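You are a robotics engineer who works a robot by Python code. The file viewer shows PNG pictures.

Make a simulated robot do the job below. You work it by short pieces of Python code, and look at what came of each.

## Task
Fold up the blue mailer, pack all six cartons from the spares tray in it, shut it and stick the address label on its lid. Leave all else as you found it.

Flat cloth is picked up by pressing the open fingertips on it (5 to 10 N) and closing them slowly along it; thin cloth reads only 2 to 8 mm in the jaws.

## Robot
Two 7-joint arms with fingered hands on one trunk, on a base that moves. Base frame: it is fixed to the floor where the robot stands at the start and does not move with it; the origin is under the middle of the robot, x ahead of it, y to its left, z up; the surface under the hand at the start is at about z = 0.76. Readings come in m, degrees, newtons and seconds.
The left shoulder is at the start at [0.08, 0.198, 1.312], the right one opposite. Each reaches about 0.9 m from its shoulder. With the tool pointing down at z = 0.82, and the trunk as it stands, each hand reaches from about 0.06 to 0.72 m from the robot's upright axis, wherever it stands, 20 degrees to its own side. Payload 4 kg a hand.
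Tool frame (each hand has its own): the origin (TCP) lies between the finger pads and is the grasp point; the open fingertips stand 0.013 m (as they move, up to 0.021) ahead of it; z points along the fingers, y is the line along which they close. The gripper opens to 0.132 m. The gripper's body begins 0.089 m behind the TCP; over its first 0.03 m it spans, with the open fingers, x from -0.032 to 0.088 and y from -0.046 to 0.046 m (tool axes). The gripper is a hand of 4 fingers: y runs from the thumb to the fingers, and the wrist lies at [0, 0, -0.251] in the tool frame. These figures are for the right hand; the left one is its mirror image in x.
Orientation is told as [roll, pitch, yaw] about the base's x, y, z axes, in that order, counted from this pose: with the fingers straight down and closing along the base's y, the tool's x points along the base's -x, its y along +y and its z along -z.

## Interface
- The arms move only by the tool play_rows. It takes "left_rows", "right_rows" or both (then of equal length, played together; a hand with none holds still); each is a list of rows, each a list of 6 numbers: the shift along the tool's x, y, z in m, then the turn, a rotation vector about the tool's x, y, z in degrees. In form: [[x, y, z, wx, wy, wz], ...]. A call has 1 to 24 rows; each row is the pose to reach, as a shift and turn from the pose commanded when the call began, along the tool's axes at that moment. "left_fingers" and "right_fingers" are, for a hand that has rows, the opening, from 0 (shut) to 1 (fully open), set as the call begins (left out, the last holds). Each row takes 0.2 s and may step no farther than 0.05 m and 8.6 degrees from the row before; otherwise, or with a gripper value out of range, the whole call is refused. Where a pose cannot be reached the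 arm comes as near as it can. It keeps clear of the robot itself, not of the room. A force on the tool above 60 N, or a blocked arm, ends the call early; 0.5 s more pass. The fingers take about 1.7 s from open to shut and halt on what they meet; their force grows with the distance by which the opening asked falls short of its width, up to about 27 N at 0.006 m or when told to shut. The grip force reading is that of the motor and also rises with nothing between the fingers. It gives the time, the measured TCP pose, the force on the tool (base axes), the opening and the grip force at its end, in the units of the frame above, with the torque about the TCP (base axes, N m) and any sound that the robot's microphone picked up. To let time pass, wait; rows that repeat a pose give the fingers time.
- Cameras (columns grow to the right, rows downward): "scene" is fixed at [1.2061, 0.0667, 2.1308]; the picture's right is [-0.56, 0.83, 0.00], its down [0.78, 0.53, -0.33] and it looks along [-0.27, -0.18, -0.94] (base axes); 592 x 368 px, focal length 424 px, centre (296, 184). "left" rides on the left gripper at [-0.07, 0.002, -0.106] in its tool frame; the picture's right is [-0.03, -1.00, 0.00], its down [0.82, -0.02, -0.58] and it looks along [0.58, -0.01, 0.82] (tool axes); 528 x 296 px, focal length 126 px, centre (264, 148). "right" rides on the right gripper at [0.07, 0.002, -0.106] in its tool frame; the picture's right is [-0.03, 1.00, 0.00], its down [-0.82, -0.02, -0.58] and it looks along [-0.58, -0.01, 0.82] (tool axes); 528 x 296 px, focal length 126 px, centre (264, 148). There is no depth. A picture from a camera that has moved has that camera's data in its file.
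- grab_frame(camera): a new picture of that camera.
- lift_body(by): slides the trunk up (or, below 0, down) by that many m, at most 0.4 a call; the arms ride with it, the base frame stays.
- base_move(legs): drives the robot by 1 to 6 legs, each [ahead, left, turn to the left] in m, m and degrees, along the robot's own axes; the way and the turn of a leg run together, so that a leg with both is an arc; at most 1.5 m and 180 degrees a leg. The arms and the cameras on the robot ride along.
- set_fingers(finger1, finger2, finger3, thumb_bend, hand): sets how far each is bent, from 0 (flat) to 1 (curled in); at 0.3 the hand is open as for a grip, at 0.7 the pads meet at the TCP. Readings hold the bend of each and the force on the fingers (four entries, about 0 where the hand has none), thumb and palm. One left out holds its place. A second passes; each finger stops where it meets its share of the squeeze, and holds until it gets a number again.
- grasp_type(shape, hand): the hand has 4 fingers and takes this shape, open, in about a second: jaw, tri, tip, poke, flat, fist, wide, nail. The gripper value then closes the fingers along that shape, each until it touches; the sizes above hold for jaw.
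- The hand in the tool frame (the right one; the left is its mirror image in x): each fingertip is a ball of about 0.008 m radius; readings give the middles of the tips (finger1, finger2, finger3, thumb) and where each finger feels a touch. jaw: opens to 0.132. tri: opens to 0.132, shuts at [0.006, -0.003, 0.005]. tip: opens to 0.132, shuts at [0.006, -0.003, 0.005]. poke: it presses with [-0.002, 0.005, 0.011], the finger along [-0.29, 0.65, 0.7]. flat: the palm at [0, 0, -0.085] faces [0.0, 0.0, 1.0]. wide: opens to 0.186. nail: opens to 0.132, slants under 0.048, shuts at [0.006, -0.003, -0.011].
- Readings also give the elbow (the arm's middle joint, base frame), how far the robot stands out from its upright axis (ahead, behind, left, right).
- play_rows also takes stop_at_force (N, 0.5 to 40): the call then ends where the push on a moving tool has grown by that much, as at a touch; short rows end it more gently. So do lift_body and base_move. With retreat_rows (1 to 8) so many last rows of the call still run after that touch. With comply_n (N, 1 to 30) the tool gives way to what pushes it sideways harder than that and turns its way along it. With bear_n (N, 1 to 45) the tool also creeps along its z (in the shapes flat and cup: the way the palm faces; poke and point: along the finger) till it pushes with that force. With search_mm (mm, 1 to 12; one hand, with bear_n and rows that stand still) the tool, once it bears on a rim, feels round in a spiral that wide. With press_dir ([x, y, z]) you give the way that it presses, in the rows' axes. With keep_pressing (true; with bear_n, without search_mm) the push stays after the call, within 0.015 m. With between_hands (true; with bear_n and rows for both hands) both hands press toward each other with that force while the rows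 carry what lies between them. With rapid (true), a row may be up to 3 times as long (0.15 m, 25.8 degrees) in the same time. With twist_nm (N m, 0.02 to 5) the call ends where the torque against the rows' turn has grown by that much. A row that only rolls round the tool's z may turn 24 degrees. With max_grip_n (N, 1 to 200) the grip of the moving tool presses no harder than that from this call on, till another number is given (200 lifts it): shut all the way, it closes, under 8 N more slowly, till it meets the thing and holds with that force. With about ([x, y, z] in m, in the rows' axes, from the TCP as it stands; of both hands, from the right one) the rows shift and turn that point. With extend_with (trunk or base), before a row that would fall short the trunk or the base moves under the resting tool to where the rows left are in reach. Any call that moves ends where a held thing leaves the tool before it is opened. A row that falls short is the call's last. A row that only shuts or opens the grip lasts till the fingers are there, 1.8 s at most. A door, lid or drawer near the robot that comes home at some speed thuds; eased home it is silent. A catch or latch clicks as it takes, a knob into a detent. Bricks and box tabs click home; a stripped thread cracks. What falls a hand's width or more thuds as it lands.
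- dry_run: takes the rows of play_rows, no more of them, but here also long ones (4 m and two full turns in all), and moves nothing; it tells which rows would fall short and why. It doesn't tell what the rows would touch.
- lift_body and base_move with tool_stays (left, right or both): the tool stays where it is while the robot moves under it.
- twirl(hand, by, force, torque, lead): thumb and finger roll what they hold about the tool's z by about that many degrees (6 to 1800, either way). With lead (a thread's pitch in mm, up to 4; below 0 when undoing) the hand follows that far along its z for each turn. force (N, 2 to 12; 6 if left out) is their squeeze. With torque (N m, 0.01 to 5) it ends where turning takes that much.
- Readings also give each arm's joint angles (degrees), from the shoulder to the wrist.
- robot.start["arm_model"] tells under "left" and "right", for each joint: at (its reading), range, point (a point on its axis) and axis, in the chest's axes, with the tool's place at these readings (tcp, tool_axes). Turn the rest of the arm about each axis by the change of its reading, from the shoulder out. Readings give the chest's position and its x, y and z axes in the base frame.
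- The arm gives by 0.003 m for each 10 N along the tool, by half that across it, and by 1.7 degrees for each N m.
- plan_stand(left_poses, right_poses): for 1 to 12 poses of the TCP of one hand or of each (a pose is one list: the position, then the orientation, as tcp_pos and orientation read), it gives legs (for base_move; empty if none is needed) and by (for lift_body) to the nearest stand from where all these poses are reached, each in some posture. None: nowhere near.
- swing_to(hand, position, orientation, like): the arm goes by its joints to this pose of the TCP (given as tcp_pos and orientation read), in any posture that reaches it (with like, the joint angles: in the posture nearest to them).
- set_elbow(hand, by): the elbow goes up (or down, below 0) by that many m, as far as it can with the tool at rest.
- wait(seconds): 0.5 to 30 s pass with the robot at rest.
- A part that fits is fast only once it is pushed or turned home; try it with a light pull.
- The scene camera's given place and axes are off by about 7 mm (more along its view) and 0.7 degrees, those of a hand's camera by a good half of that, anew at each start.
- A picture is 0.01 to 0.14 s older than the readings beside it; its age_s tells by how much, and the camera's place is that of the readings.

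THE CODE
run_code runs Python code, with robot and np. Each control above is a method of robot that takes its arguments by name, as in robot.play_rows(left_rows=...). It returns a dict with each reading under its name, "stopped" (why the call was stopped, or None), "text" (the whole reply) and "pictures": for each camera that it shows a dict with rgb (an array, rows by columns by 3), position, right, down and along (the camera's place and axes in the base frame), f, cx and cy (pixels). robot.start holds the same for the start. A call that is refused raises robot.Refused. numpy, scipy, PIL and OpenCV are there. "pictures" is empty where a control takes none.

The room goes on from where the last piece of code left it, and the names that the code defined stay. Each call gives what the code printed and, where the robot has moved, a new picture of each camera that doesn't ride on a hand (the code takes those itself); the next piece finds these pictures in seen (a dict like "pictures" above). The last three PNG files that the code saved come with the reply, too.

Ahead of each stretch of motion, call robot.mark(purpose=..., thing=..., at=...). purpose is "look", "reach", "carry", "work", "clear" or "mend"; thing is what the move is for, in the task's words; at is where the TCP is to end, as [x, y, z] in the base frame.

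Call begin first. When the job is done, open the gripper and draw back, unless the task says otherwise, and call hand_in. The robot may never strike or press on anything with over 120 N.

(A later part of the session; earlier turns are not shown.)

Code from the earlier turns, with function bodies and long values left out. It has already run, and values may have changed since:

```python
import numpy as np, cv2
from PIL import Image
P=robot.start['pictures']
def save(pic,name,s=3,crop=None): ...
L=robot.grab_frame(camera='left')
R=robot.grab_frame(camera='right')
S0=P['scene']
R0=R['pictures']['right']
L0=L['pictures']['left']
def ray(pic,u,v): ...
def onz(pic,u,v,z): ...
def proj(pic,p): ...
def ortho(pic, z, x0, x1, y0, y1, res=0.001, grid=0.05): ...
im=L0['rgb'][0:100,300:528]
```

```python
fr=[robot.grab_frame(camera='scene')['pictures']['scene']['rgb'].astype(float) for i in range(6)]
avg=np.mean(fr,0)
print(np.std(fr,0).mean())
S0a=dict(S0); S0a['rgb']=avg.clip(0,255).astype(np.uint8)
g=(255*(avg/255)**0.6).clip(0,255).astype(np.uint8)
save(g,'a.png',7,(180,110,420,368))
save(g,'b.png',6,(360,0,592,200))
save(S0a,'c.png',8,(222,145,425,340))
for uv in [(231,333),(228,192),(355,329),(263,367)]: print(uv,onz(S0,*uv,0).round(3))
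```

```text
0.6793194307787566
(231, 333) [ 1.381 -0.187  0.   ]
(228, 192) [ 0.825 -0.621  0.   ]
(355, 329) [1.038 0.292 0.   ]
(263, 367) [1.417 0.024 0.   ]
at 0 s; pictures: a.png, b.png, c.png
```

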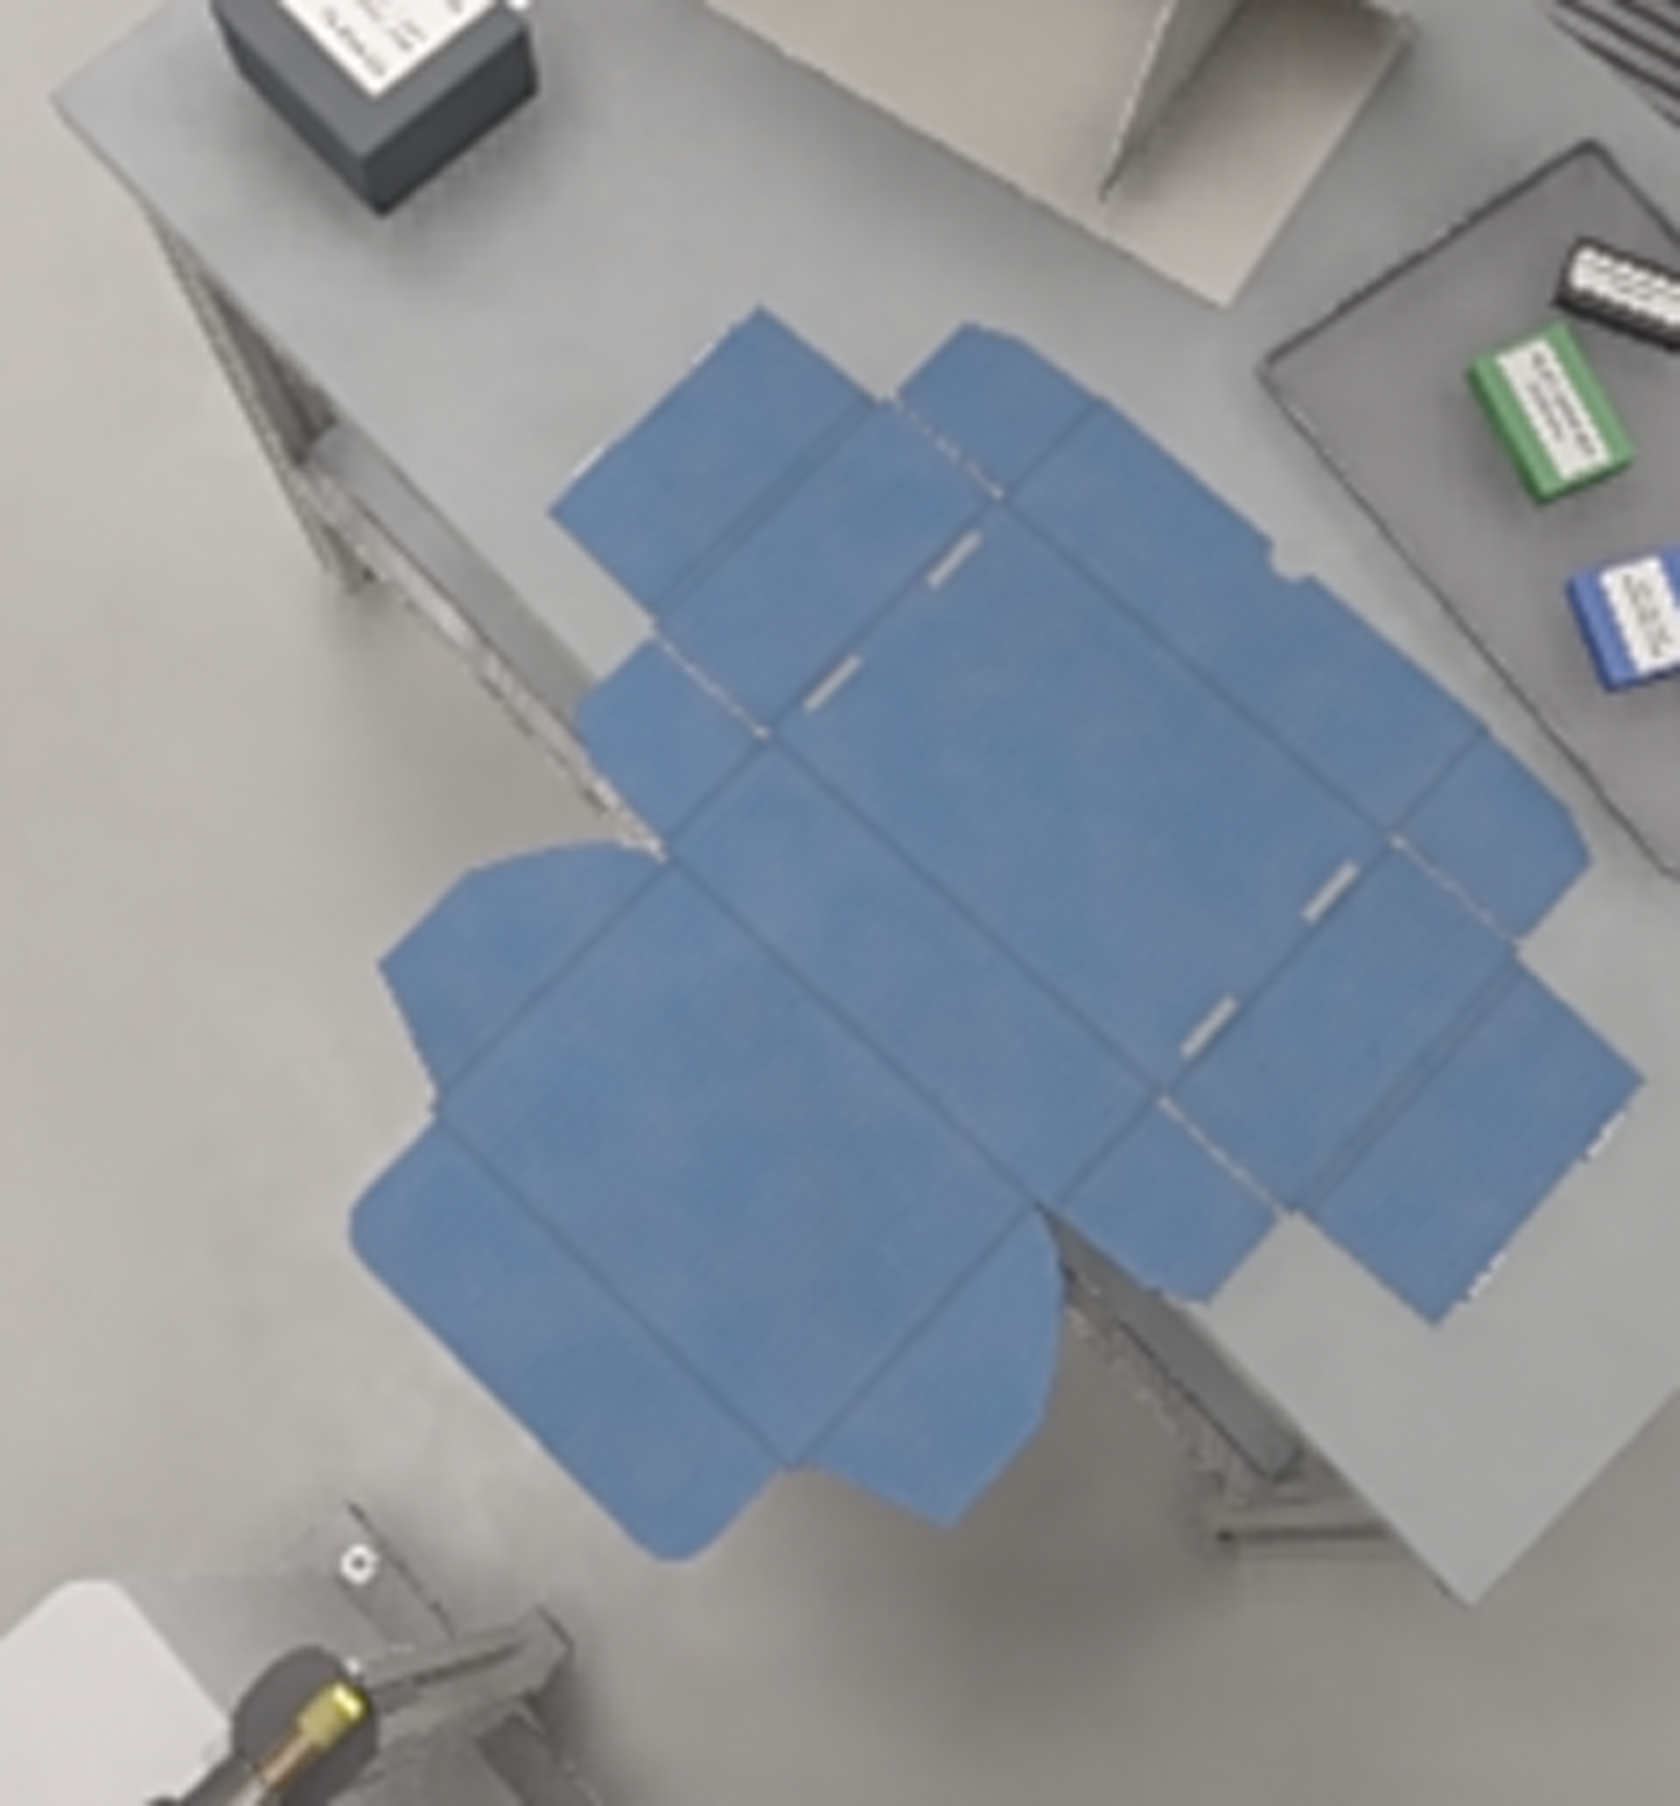

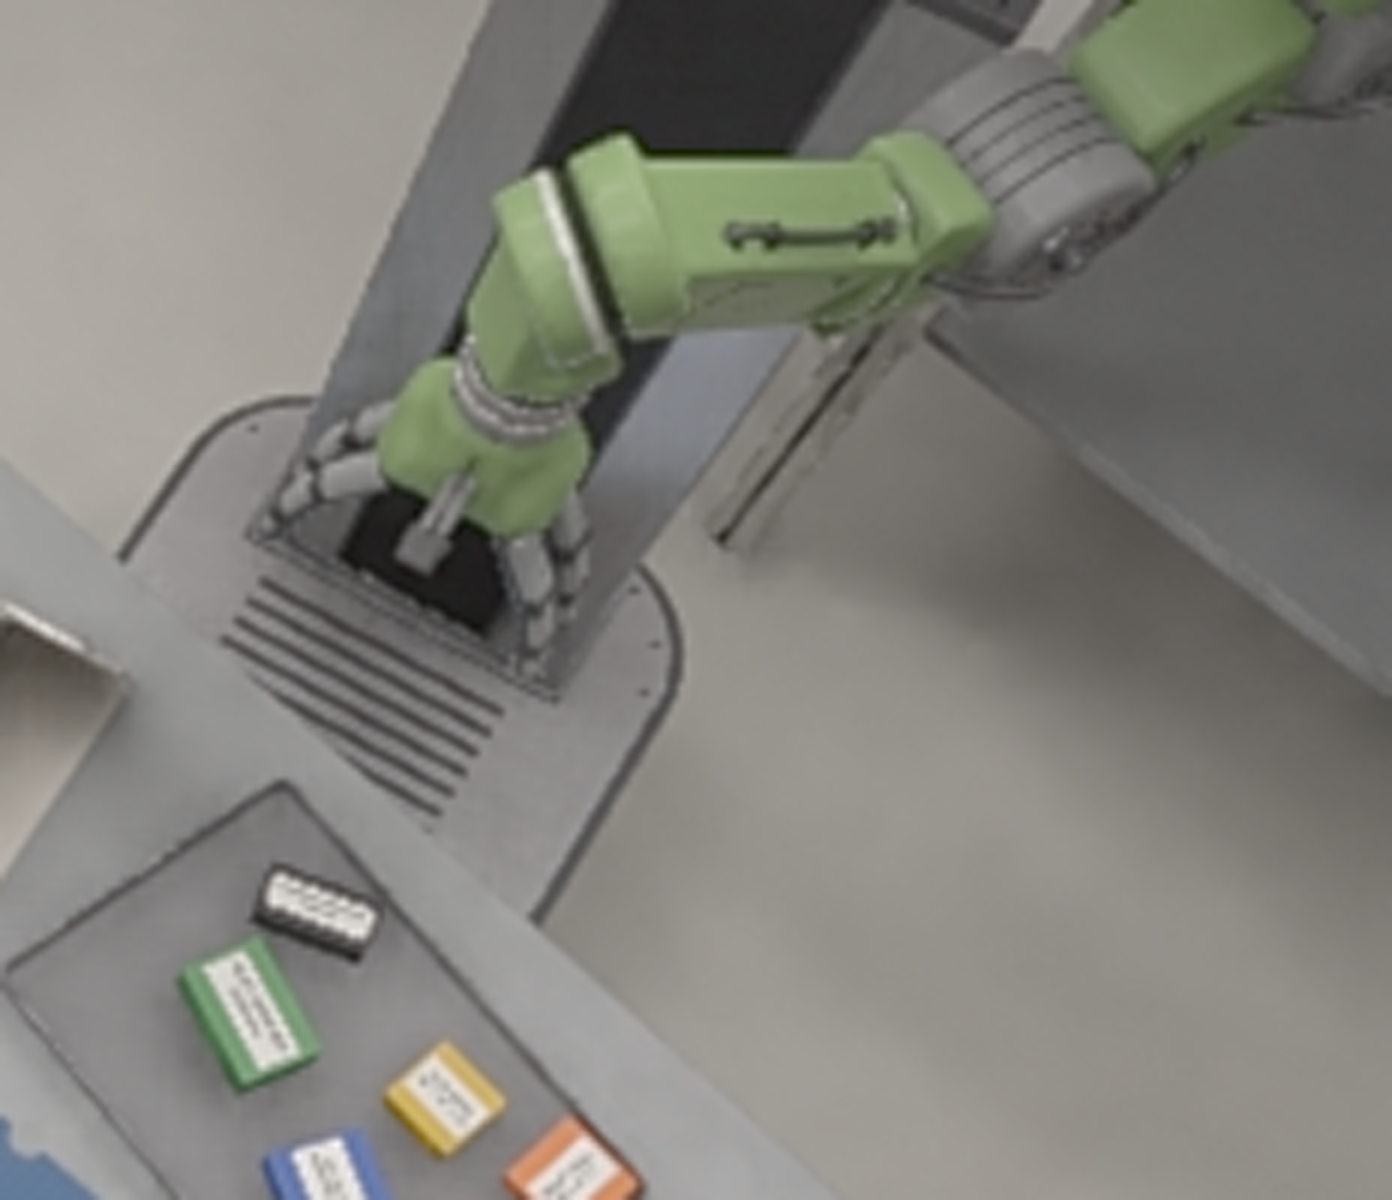

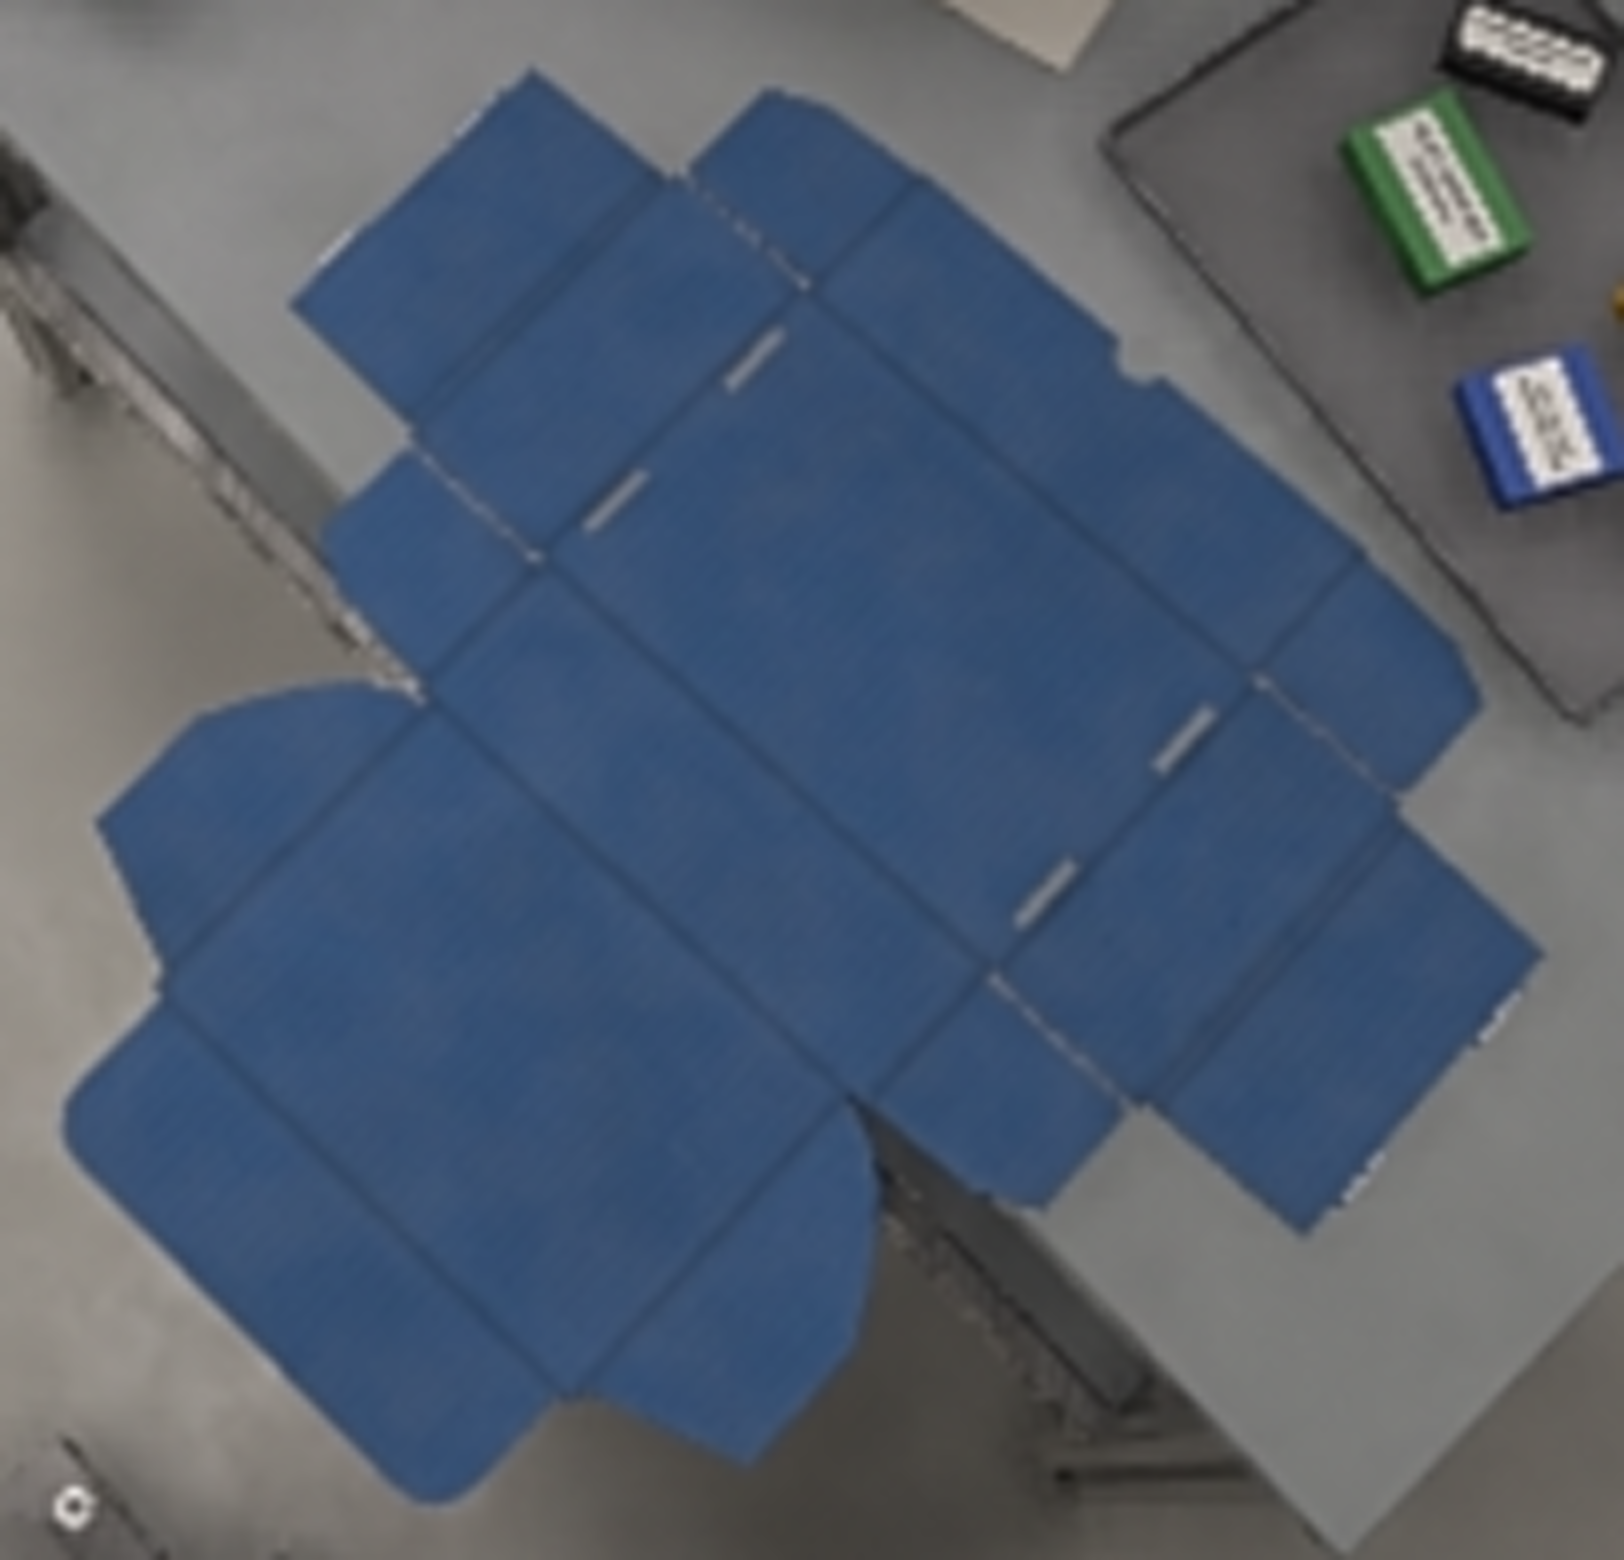

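```python
np.set_printoptions(precision=4,suppress=True,linewidth=160)
def c8(x,y): return (222+x/8,145+y/8)
pts={'FR':(806,290),'BR':(541,557),'BL':(992,968),'FL':(1258,676),
'fwR':(920,178),'fwL':(1362,551),'bwR':(423,695),'bwL':(875,1103),
'lidR0':(430,705),'lidL0':(850,1095),'lidR1':(165,1000),'lidL1':(568,1397),
'sR_f':(533,68),'sR_b':(290,304),'sL_f':(1546,955),'sL_b':(1305,1237),
'sRm_f':(668,180),'sRm_b':(412,432),'sLm_f':(1398,812),'sLm_b':(1143,1103)}
W={k:onz(S0,*c8(*v),0.762) for k,v in pts.items()}
for k,v in W.items(): print(k,v)
print('base',np.linalg.norm(W['FR']-W['FL']),np.linalg.norm(W['BR']-W['BL']),np.linalg.norm(W['FR']-W['BR']),np.linalg.norm(W['FL']-W['BL']))
# things on the floor
for n,uv in [('blue corner',(248/3,232/3)),('blue c2',(195/3,125/3)),('bench leg',(265/3,385/3))]: print(n,onz(L0,*uv,0))
print('blue R',onz(R0,1548/3,153/3,0))
for uv in [(592,368),(592,200),(450,368),(592,100),(480,90)]: print(uv,onz(S0,*uv,0))
for poses in [dict(left_poses=[[0.85,0.05,0.78,0,0,0]]),dict(left_poses=[[0.85,0.1,0.78,0,0,0]],right_poses=[[0.85,-0.15,0.78,0,0,0]]),dict(left_poses=[[1.0,0.0,0.78,0,0,0]]),dict(right_poses=[[1.0,-0.1,0.78,0,0,0]]),dict(left_poses=[[1.1,0.0,0.78,0,0,0],[0.7,0,0.78,0,0,0]],right_poses=[[0.85,-0.3,0.78,0,0,0]])]:
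    try:
        r=robot.plan_stand(**poses); print(poses,'->',r['text'])
    except robot.Refused as e: print('ref',e)
```

```text
FR [ 0.7494 -0.1288  0.762 ]
BR [ 0.9104 -0.1569  0.762 ]
BL [0.9507 0.0884 0.762 ]
FL [0.788  0.1169 0.762 ]
fwR [ 0.6785 -0.1155  0.762 ]
fwL [0.7177 0.1262 0.762 ]
bwR [ 0.9859 -0.1643  0.762 ]
bwL [1.0216 0.0778 0.762 ]
lidR0 [ 0.9878 -0.1595  0.762 ]
lidL0 [1.0244 0.0679 0.762 ]
lidR1 [ 1.1452 -0.1792  0.762 ]
lidL1 [1.1809 0.0388 0.762 ]
sR_f [ 0.7289 -0.2839  0.762 ]
sR_b [ 0.8775 -0.3087  0.762 ]
sL_f [0.8227 0.2702 0.762 ]
sL_b [0.9715 0.2445 0.762 ]
sRm_f [ 0.74   -0.2057  0.762 ]
sRm_b [ 0.8955 -0.2327  0.762 ]
sLm_f [0.8052 0.1926 0.762 ]
sLm_b [0.9626 0.1658 0.762 ]
base 0.24872560506112512 0.24858949723578988 0.1634493503492886 0.16519827994798825
blue corner [0.3113 1.3742 0.    ]
blue c2 [0.517  1.3234 0.    ]
bench leg [-0.1178  1.6639  0.    ]
blue R [0.3222 1.3668 0.    ]
(592, 368) [0.5747 1.2904 0.    ]
(592, 200) [-0.2038  0.994   0.    ]
(450, 368) [0.9399 0.7451 0.    ]
(592, 100) [-0.7771  0.7758  0.    ]
(480, 90) [-0.4805  0.2149  0.    ]
{'left_poses': [[0.85, 0.05, 0.78, 0, 0, 0]]} -> legs: [[0.3, -0.075, 0.0]]
by: -0.1
{'left_poses': [[0.85, 0.1, 0.78, 0, 0, 0]], 'right_poses': [[0.85, -0.15, 0.78, 0, 0, 0]]} -> legs: [[0.3, 0.0, 0.0]]
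by: -0.1
{'left_poses': [[1.0, 0.0, 0.78, 0, 0, 0]]} -> legs: [[0.375, -0.075, 0.0], [0.0, 0.0, -15.0]]
by: -0.2
{'right_poses': [[1.0, -0.1, 0.78, 0, 0, 0]]} -> legs: [[0.375, 0.075, 0.0]]
by: -0.3
{'left_poses': [[1.1, 0.0, 0.78, 0, 0, 0], [0.7, 0, 0.78, 0, 0, 0]], 'right_poses': [[0.85, -0.3, 0.78, 0, 0, 0]]} -> legs: [[0.375, 0.0, 0.0], [0.0, 0.0, -30.0]]
by: -0.1
at 0 s; pictures: scene
```

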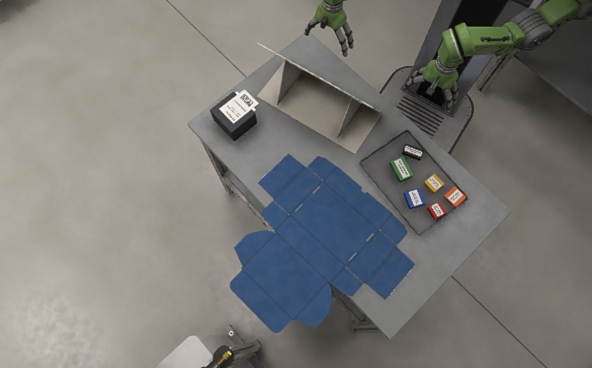

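```python
for poses in [dict(left_poses=[[1.1,0.1,0.78,0,0,0]]),dict(left_poses=[[1.2,0.1,0.78,0,0,0]]),dict(left_poses=[[1.3,0.1,0.78,0,0,0]]),dict(left_poses=[[1.1,0.1,0.78,0,0,0]],right_poses=[[1.1,-0.2,0.78,0,0,0]]),dict(left_poses=[[1.0,0.15,0.78,0,0,0]],right_poses=[[1.0,-0.2,0.78,0,0,0]]),dict(left_poses=[[0.95,0.15,0.78,0,0,0]],right_poses=[[0.9,-0.2,0.78,0,0,0]]),dict(right_poses=[[0.68,-0.52,0.87,0,0,0]])]:
    try:
        r=robot.plan_stand(**poses); print(poses,'->',r['text'])
    except robot.Refused as e: print('ref',e)
# robot's own base and column from two cameras
def tri(obs):
    A=np.zeros((3,3));b=np.zeros(3)
    for pic,u,v in obs:
        o,d=ray(pic,u,v); d=d/np.linalg.norm(d); M=np.eye(3)-np.outer(d,d); A+=M; b+=M@o
    p=np.linalg.solve(A,b)
    return p,[np.round(proj(pic,p)-[u,v],1) for pic,u,v in obs]
print('col L',tri([(S0,360+557/6,698/6),(L0,737/3,422/3)]))
print('col R',tri([(S0,360+250/6,537/6),(L0,848/3,422/3)]))
print('estop',tri([(R0,1108/3,24/3),(L0,738/3,344/3)]))
print('green',tri([(R0,940/3,29/3),(L0,850/3,346/3)]))
print('table corner NR',tri([(R0,517/3,46/3),(L0,1312/3,435/3),(S0,170+558/4,127/4)]))
print('stand corner',tri([(R0,1110/3,307/3),(L0,942/3,252/3),(S0,170+846/4,457/4)]))
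print('stand top L',onz(R0,1333/3,770/3,1.02),'top R',onz(S0,170+348/4,172/4,1.02))
```

```text
{'left_poses': [[1.1, 0.1, 0.78, 0, 0, 0]]} -> legs: [[0.375, 0.0, 0.0], [0.0, 0.0, -30.0]]
by: -0.3
{'left_poses': [[1.2, 0.1, 0.78, 0, 0, 0]]} -> legs: [[1.2, -0.525, 0.0]]
by: 0.0
{'left_poses': [[1.3, 0.1, 0.78, 0, 0, 0]]} -> legs: [[1.2, -0.525, 0.0]]
by: 0.0
{'left_poses': [[1.1, 0.1, 0.78, 0, 0, 0]], 'right_poses': [[1.1, -0.2, 0.78, 0, 0, 0]]} -> legs: [[1.2, -0.6, 0.0], [0.0, 0.0, 60.0]]
by: -0.3
{'left_poses': [[1.0, 0.15, 0.78, 0, 0, 0]], 'right_poses': [[1.0, -0.2, 0.78, 0, 0, 0]]} -> legs: [[0.375, 0.0, 0.0]]
by: -0.3
{'left_poses': [[0.95, 0.15, 0.78, 0, 0, 0]], 'right_poses': [[0.9, -0.2, 0.78, 0, 0, 0]]} -> legs: [[0.375, 0.0, 0.0]]
by: -0.2
{'right_poses': [[0.68, -0.52, 0.87, 0, 0, 0]]} -> legs: [[0.15, -0.15, 0.0]]
by: 0.0
col L (array([-0.0603,  0.1491,  0.2571]), [array([-0.8,  0.6]), array([-0.2,  0.6])])
col R (array([-0.0163, -0.1266,  0.3139]), [array([-0. ,  0.7]), array([0.2, 0.5])])
estop (array([0.1435, 0.1352, 0.238 ]), [array([ 0.1, -0.1]), array([ 0., -0.])])
green (array([ 0.1429, -0.1209,  0.2356]), [array([-0.1,  0.3]), array([-0.1,  0.2])])
table corner NR (array([ 0.2556, -0.5119,  0.7575]), [array([3.1, 0.4]), array([0.3, 1.3]), array([-1.2,  0.1])])
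stand corner (array([ 0.4158, -0.0926,  0.7618]), [array([ 1.4, -0.7]), array([-0. ,  0.1]), array([-0.7,  0.3])])
stand top L [ 0.5727 -0.0906  1.02  ] top R [ 0.5621 -0.5118  1.02  ]
at 0 s; pictures: scene
```

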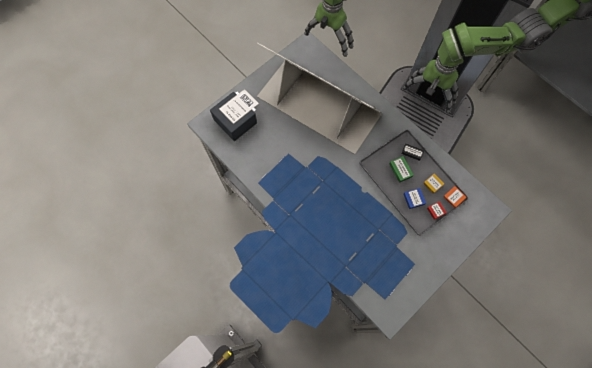

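```python
from scipy.spatial.transform import Rotation as Rot, Slerp
R0m=np.diag([-1.,1,-1])
def o2R(o): return Rot.from_euler('xyz',o,degrees=True).as_matrix()@R0m
def R2o(Rm): return Rot.from_matrix(Rm@R0m.T).as_euler('xyz',degrees=True)
AM=robot.start['arm_model']
def fk(hand,q,cp,cR):
    m=AM[hand]; T=np.eye(3); t=np.zeros(3); pts=[]
    for i in range(7):
        p=np.array(m['point'][i]); a=np.array(m['axis'][i]); a=a/np.linalg.norm(a)
        pts.append(T@p+t)
        Ri=Rot.from_rotvec(a*np.radians(q[i]-m['at'][i])).as_matrix()
        t=t+T@(p-Ri@p); T=T@Ri
    pts.append(T@np.array(m['tcp'])+t)
    return np.array([cp+cR@p for p in pts]), cR@T@np.array(m['tool_axes']).T
last=robot.start
def brief(r,hands=('left','right')):
    print('t',r['time_s'],'stopped',r['stopped'],'chest z',r['chest position'][2])
    for h in hands:
        print(' ',h,'p',np.array(r[h+'_tcp_pos']),'o',r[h+'_orientation'],'F',r[h+'_wrist_force'],'open',r[h+'_opening'],'gf',r[h+'_grasp_force'],'ff',r[h+'_finger forces'],'q',r[h+'_joint angles'])
robot.mark(purpose='reach',thing='blue mailer',at=[0.39,0.015,1.075])
last=robot.lift_body(by=0.11); brief(last)
R1=robot.grab_frame(camera='right')['pictures']['right']; L1=robot.grab_frame(camera='left')['pictures']['left']
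def plane_view(pic,o,ex,ey,w,h,res):
    X,Y=np.meshgrid(np.arange(0,w,res),np.arange(0,h,res))
    Pw=np.array(o)+X[...,None]*np.array(ex)+Y[...,None]*np.array(ey)
    uv=proj(pic,Pw).astype(np.float32)
    return cv2.remap(np.ascontiguousarray(pic['rgb']),uv[...,0]-0.5,uv[...,1]-0.5,cv2.INTER_CUBIC)
ey=np.array([0.4158-0.5727,0,0.7618-1.02]); hh=np.linalg.norm(ey); ey/=hh
o=np.array([0.5727,-0.0906,1.02])-0.01*ey+[0,0.01,0]
Image.fromarray(np.vstack([plane_view(p,o,[-0.01,-1,0],ey,0.44,hh+0.02,0.0004) for p in (R0,R1)])).save('sheet.png')
save(R1,'r.png',3)
```

```text
t 1.9 stopped None chest z 1.4178
  left p [0.3879 0.0154 1.0734] o [0.1, 0.1, 0.0] F [1.3, 0.4, -0.4] open 0.132 gf 0.0 ff [0.1, 0.1, 0.0, 0.0, 0.0, 0.0] q [-30.5, -32.6, 89.5, 60.9, 106.8, 162.8, -132.6]
  right p [ 0.3919 -0.3564  1.082 ] o [0.1, 0.1, 0.1] F [-1.0, 0.1, 0.7] open 0.1319 gf 0.0 ff [0.0, 0.0, 0.0, 0.0, 0.0, 0.0] q [27.0, -36.1, 94.1, 59.9, 106.4, 163.3, -10.6]
at 2 s; pictures: scene, sheet.png, r.png
```

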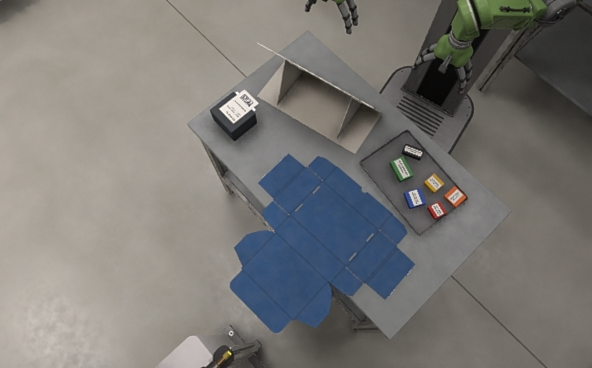

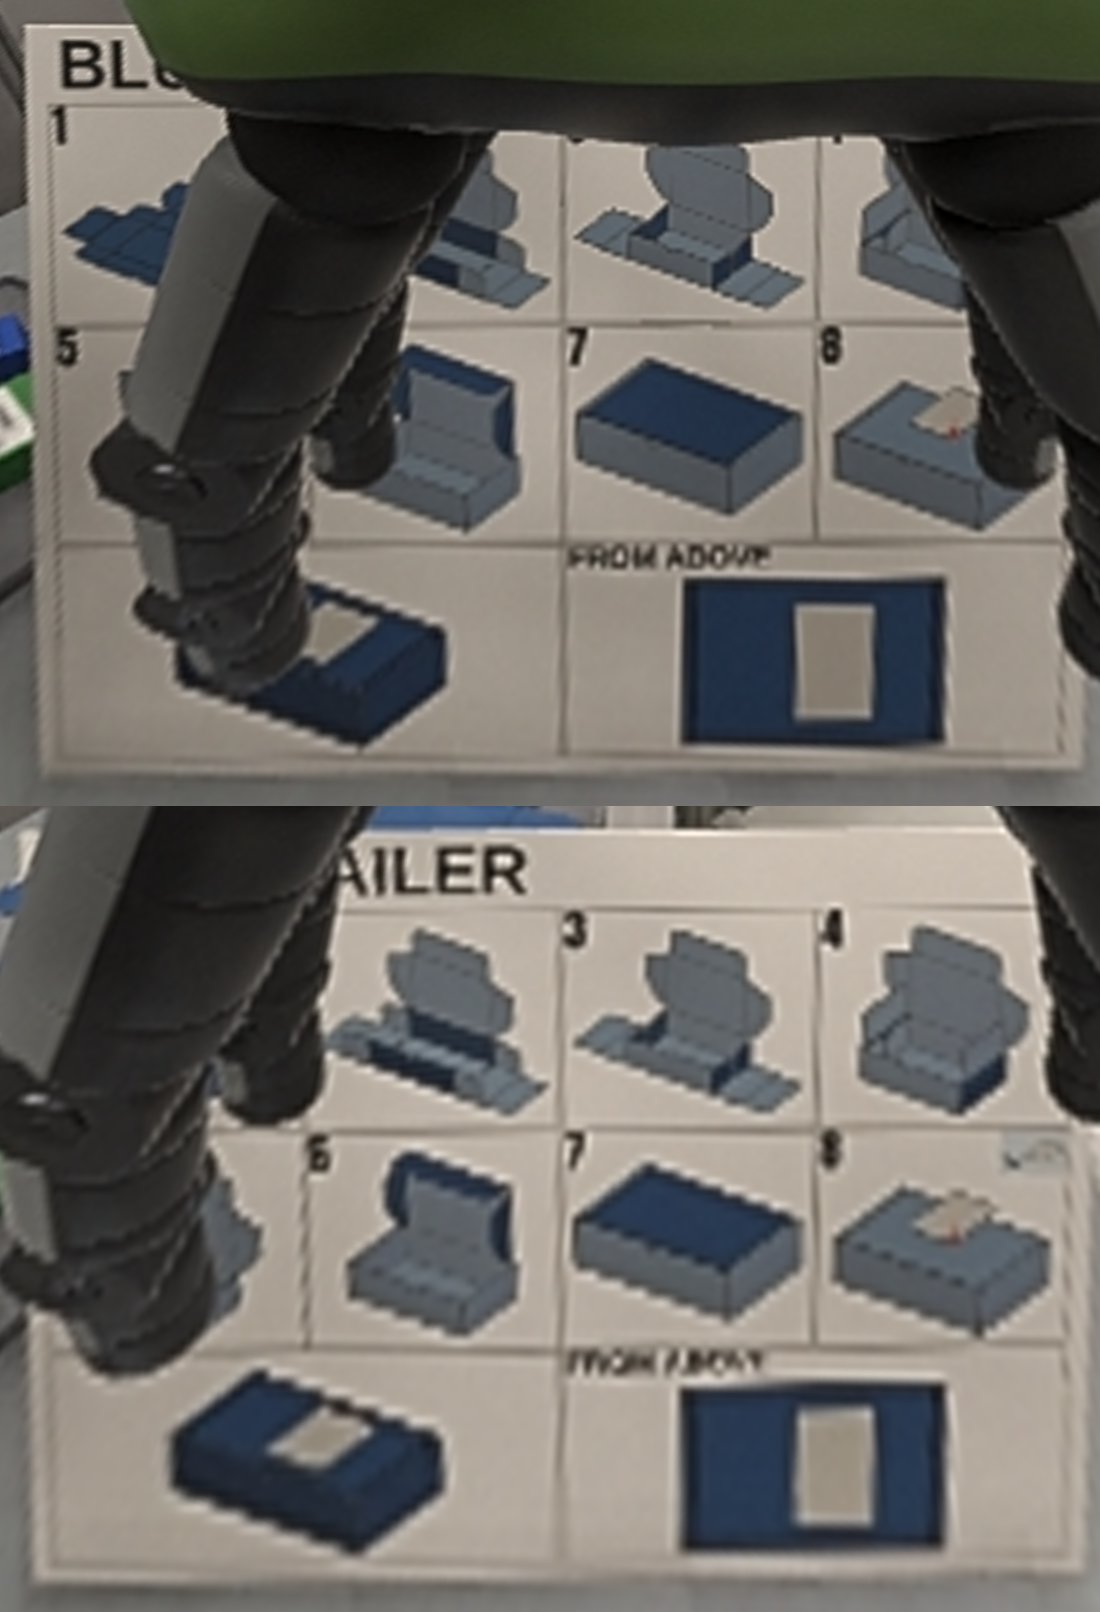

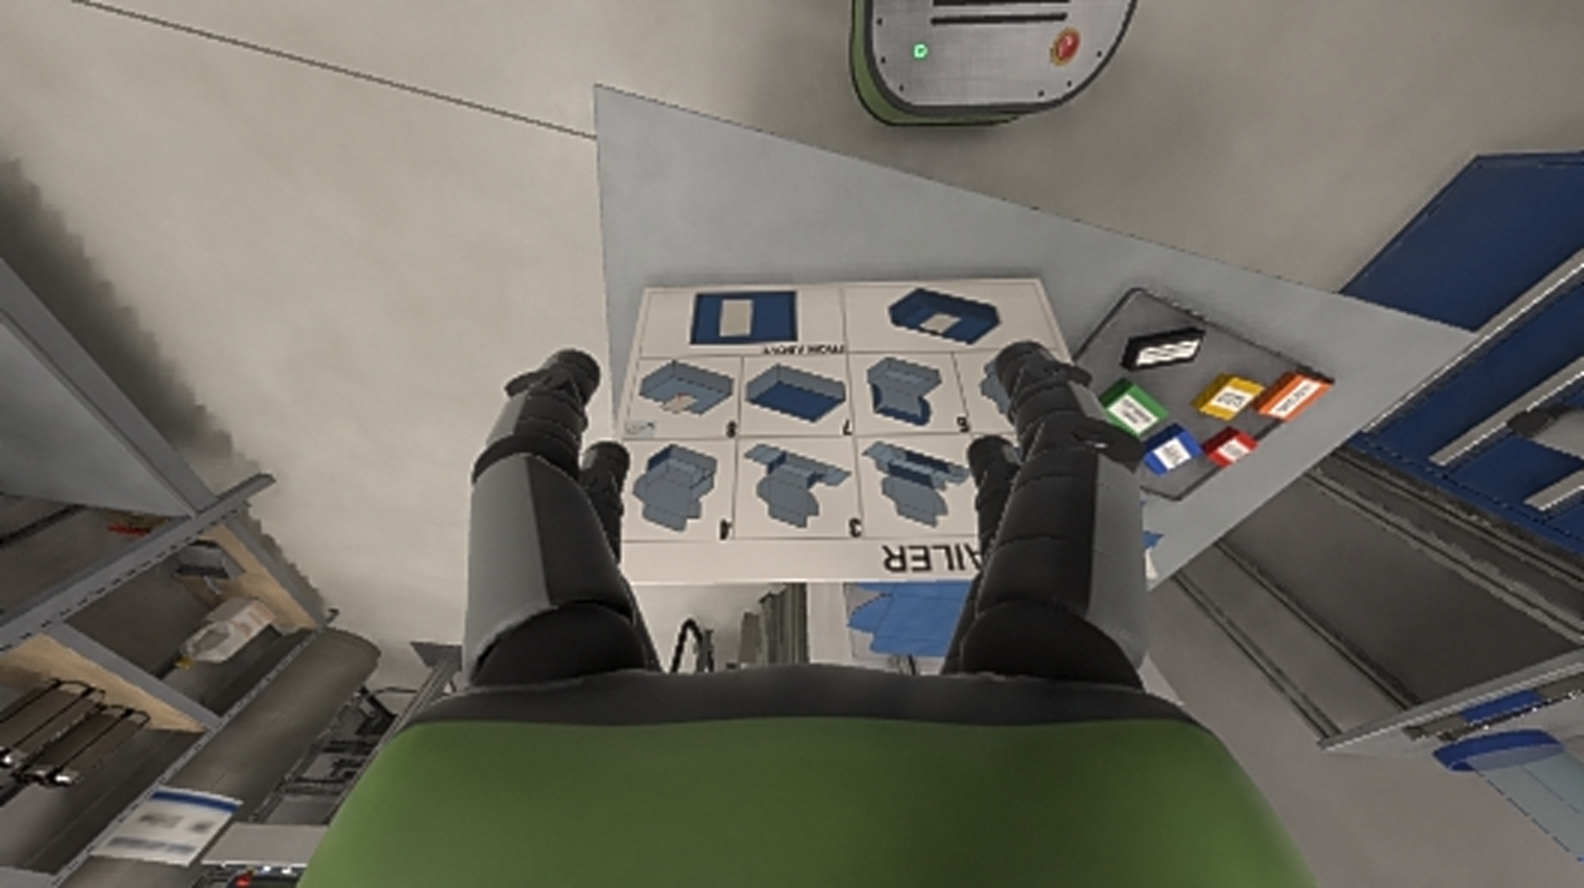

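```python
def grab(cam,n=4):
    ps=[robot.grab_frame(camera=cam)['pictures'][cam] for i in range(n)]
    p=dict(ps[-1]); p['rgb']=np.mean([q['rgb'].astype(float) for q in ps],0).round().astype(np.uint8); return p
R1=grab('right',6)
save(R1['rgb'][115:150,203:250][::-1,::-1],'icon.png',22)
S1=grab('scene',3); last1=last
print(robot.start['text'][:0])
robot.mark(purpose='reach',thing='blue mailer',at=[0.78,0.03,1.075])
last=robot.base_move(legs=[[0.385,0.127,-11.0]]); brief(last); print(last['robot x, y, heading'],last['stands out'],last['chest position'])
R2=grab('right'); L2=grab('left'); S2=grab('scene'); last2=last
save(R2,'r.png',3); save(L2,'l.png',3)
```

```text
t 5.2 stopped None chest z 1.4174
  left p [0.7802 0.0269 1.0726] o [0.1, 0.1, -11.6] F [-0.5, -0.2, 0.4] open 0.132 gf 0.0 ff [0.1, 0.0, 0.0, 0.0, 0.0, 0.0] q [-30.4, -32.6, 89.7, 60.7, 106.8, 162.8, -132.7]
  right p [ 0.71   -0.3386  1.0816] o [0.1, 0.2, -11.6] F [0.0, -0.5, -0.6] open 0.1319 gf 0.1 ff [0.0, 0.0, 0.0, 0.0, 0.0, 0.0] q [26.9, -36.0, 94.2, 59.7, 106.3, 163.4, -10.6]
[0.3941, 0.0876, -11.5] [0.485, 0.275, 0.321, 0.439] [0.3979, 0.0872, 1.4174]
at 5 s; pictures: scene, icon.png, r.png, l.png
```

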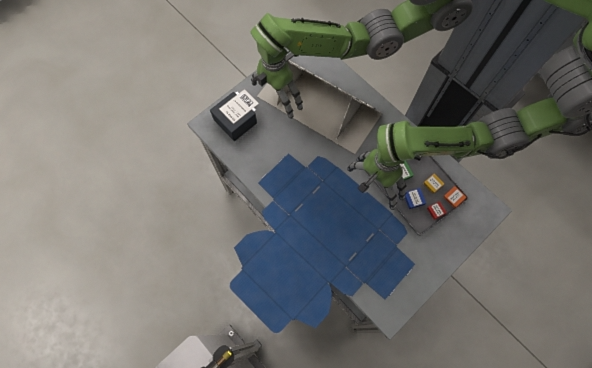

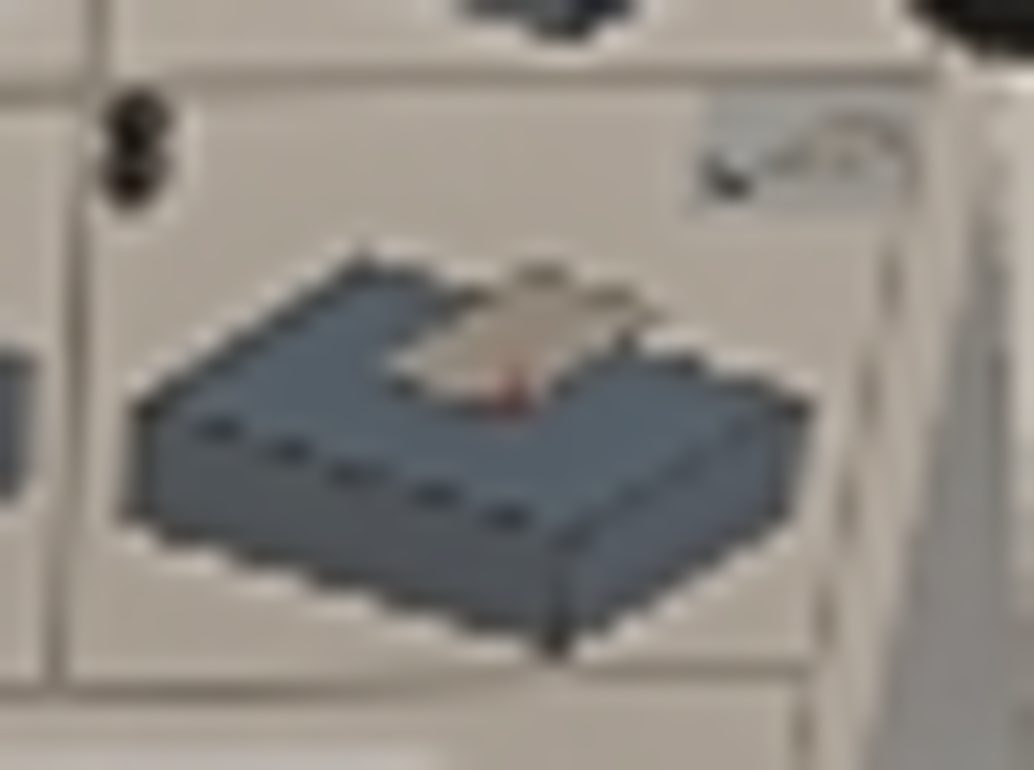

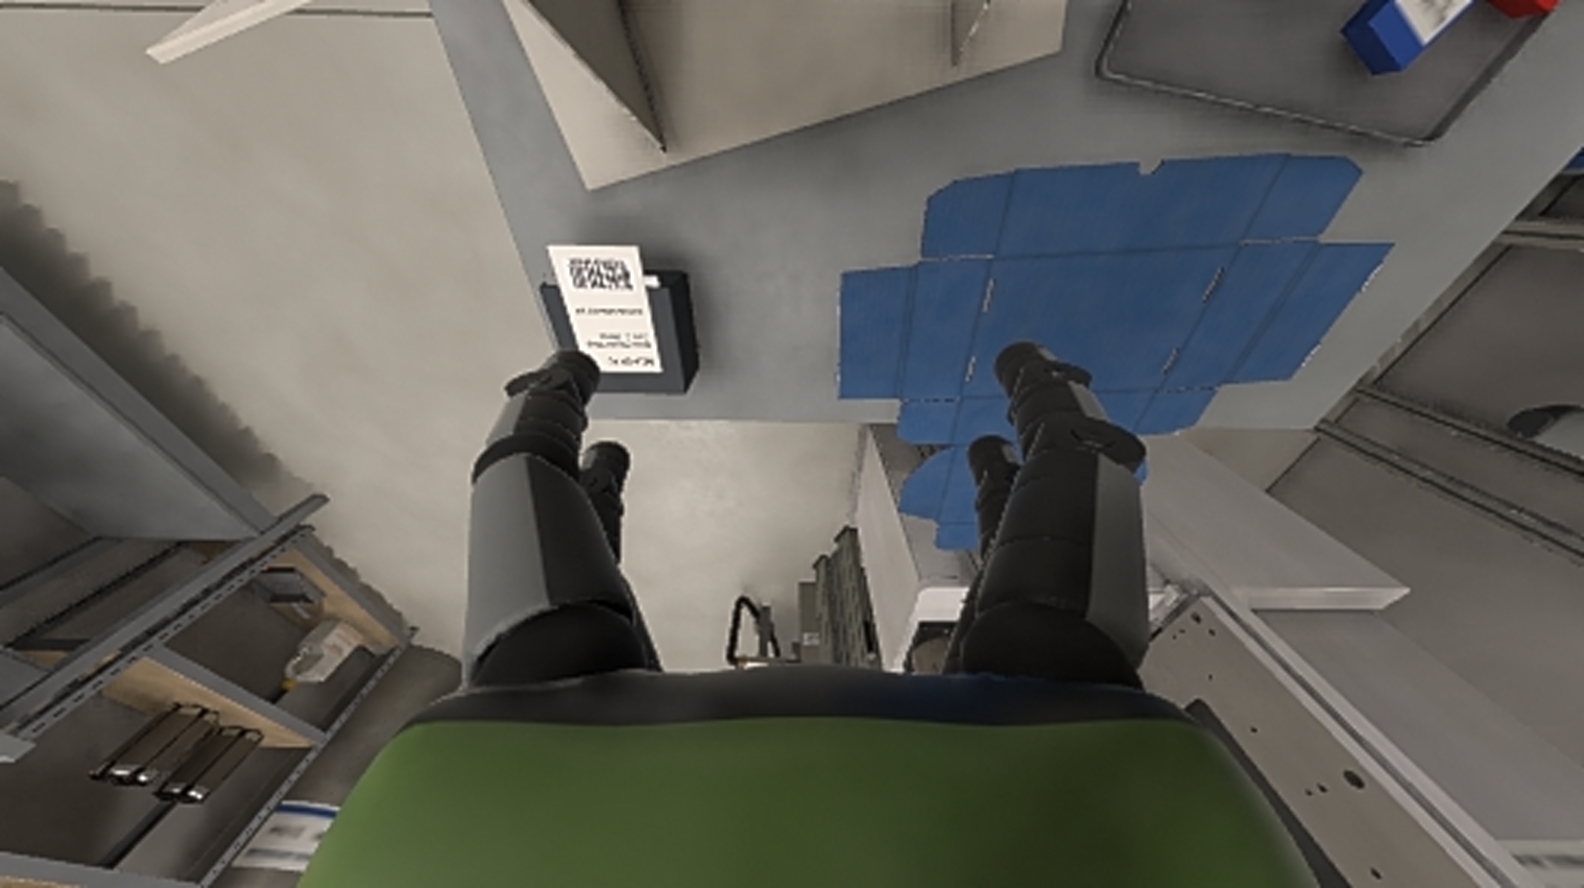

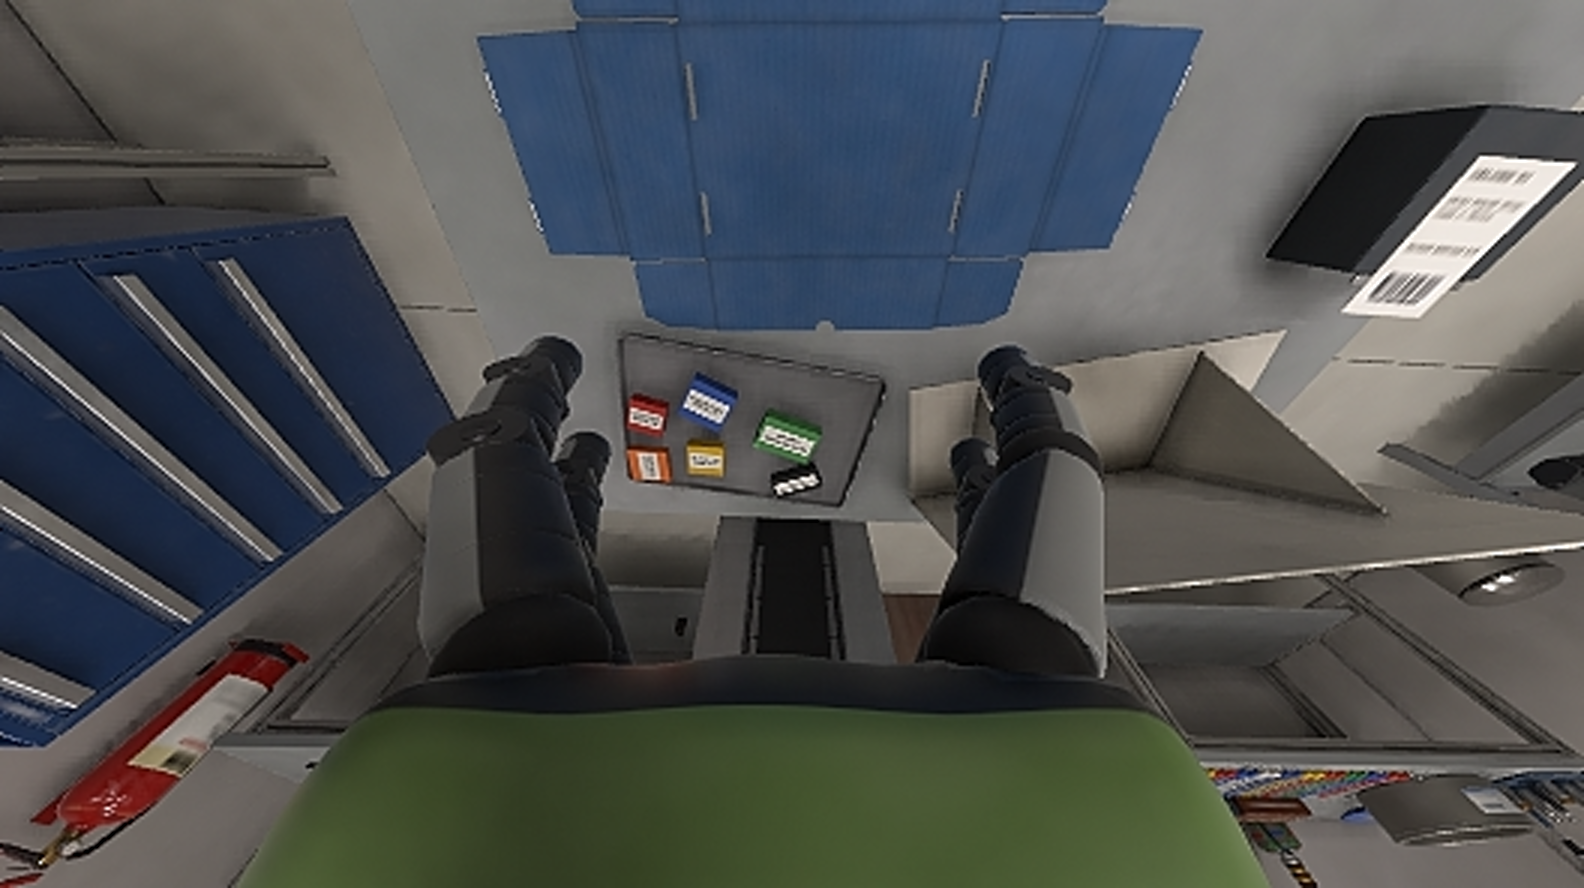

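```python
for n,p in (('tS',S0a),('tL',L2),('tR',R2)):
    Image.fromarray(ortho(p,0.762,0.58,1.06,-0.36,0.32,res=0.0005)).save(n+'.png')
```

```text
at 5 s; pictures: tS.png, tL.png, tR.png
```

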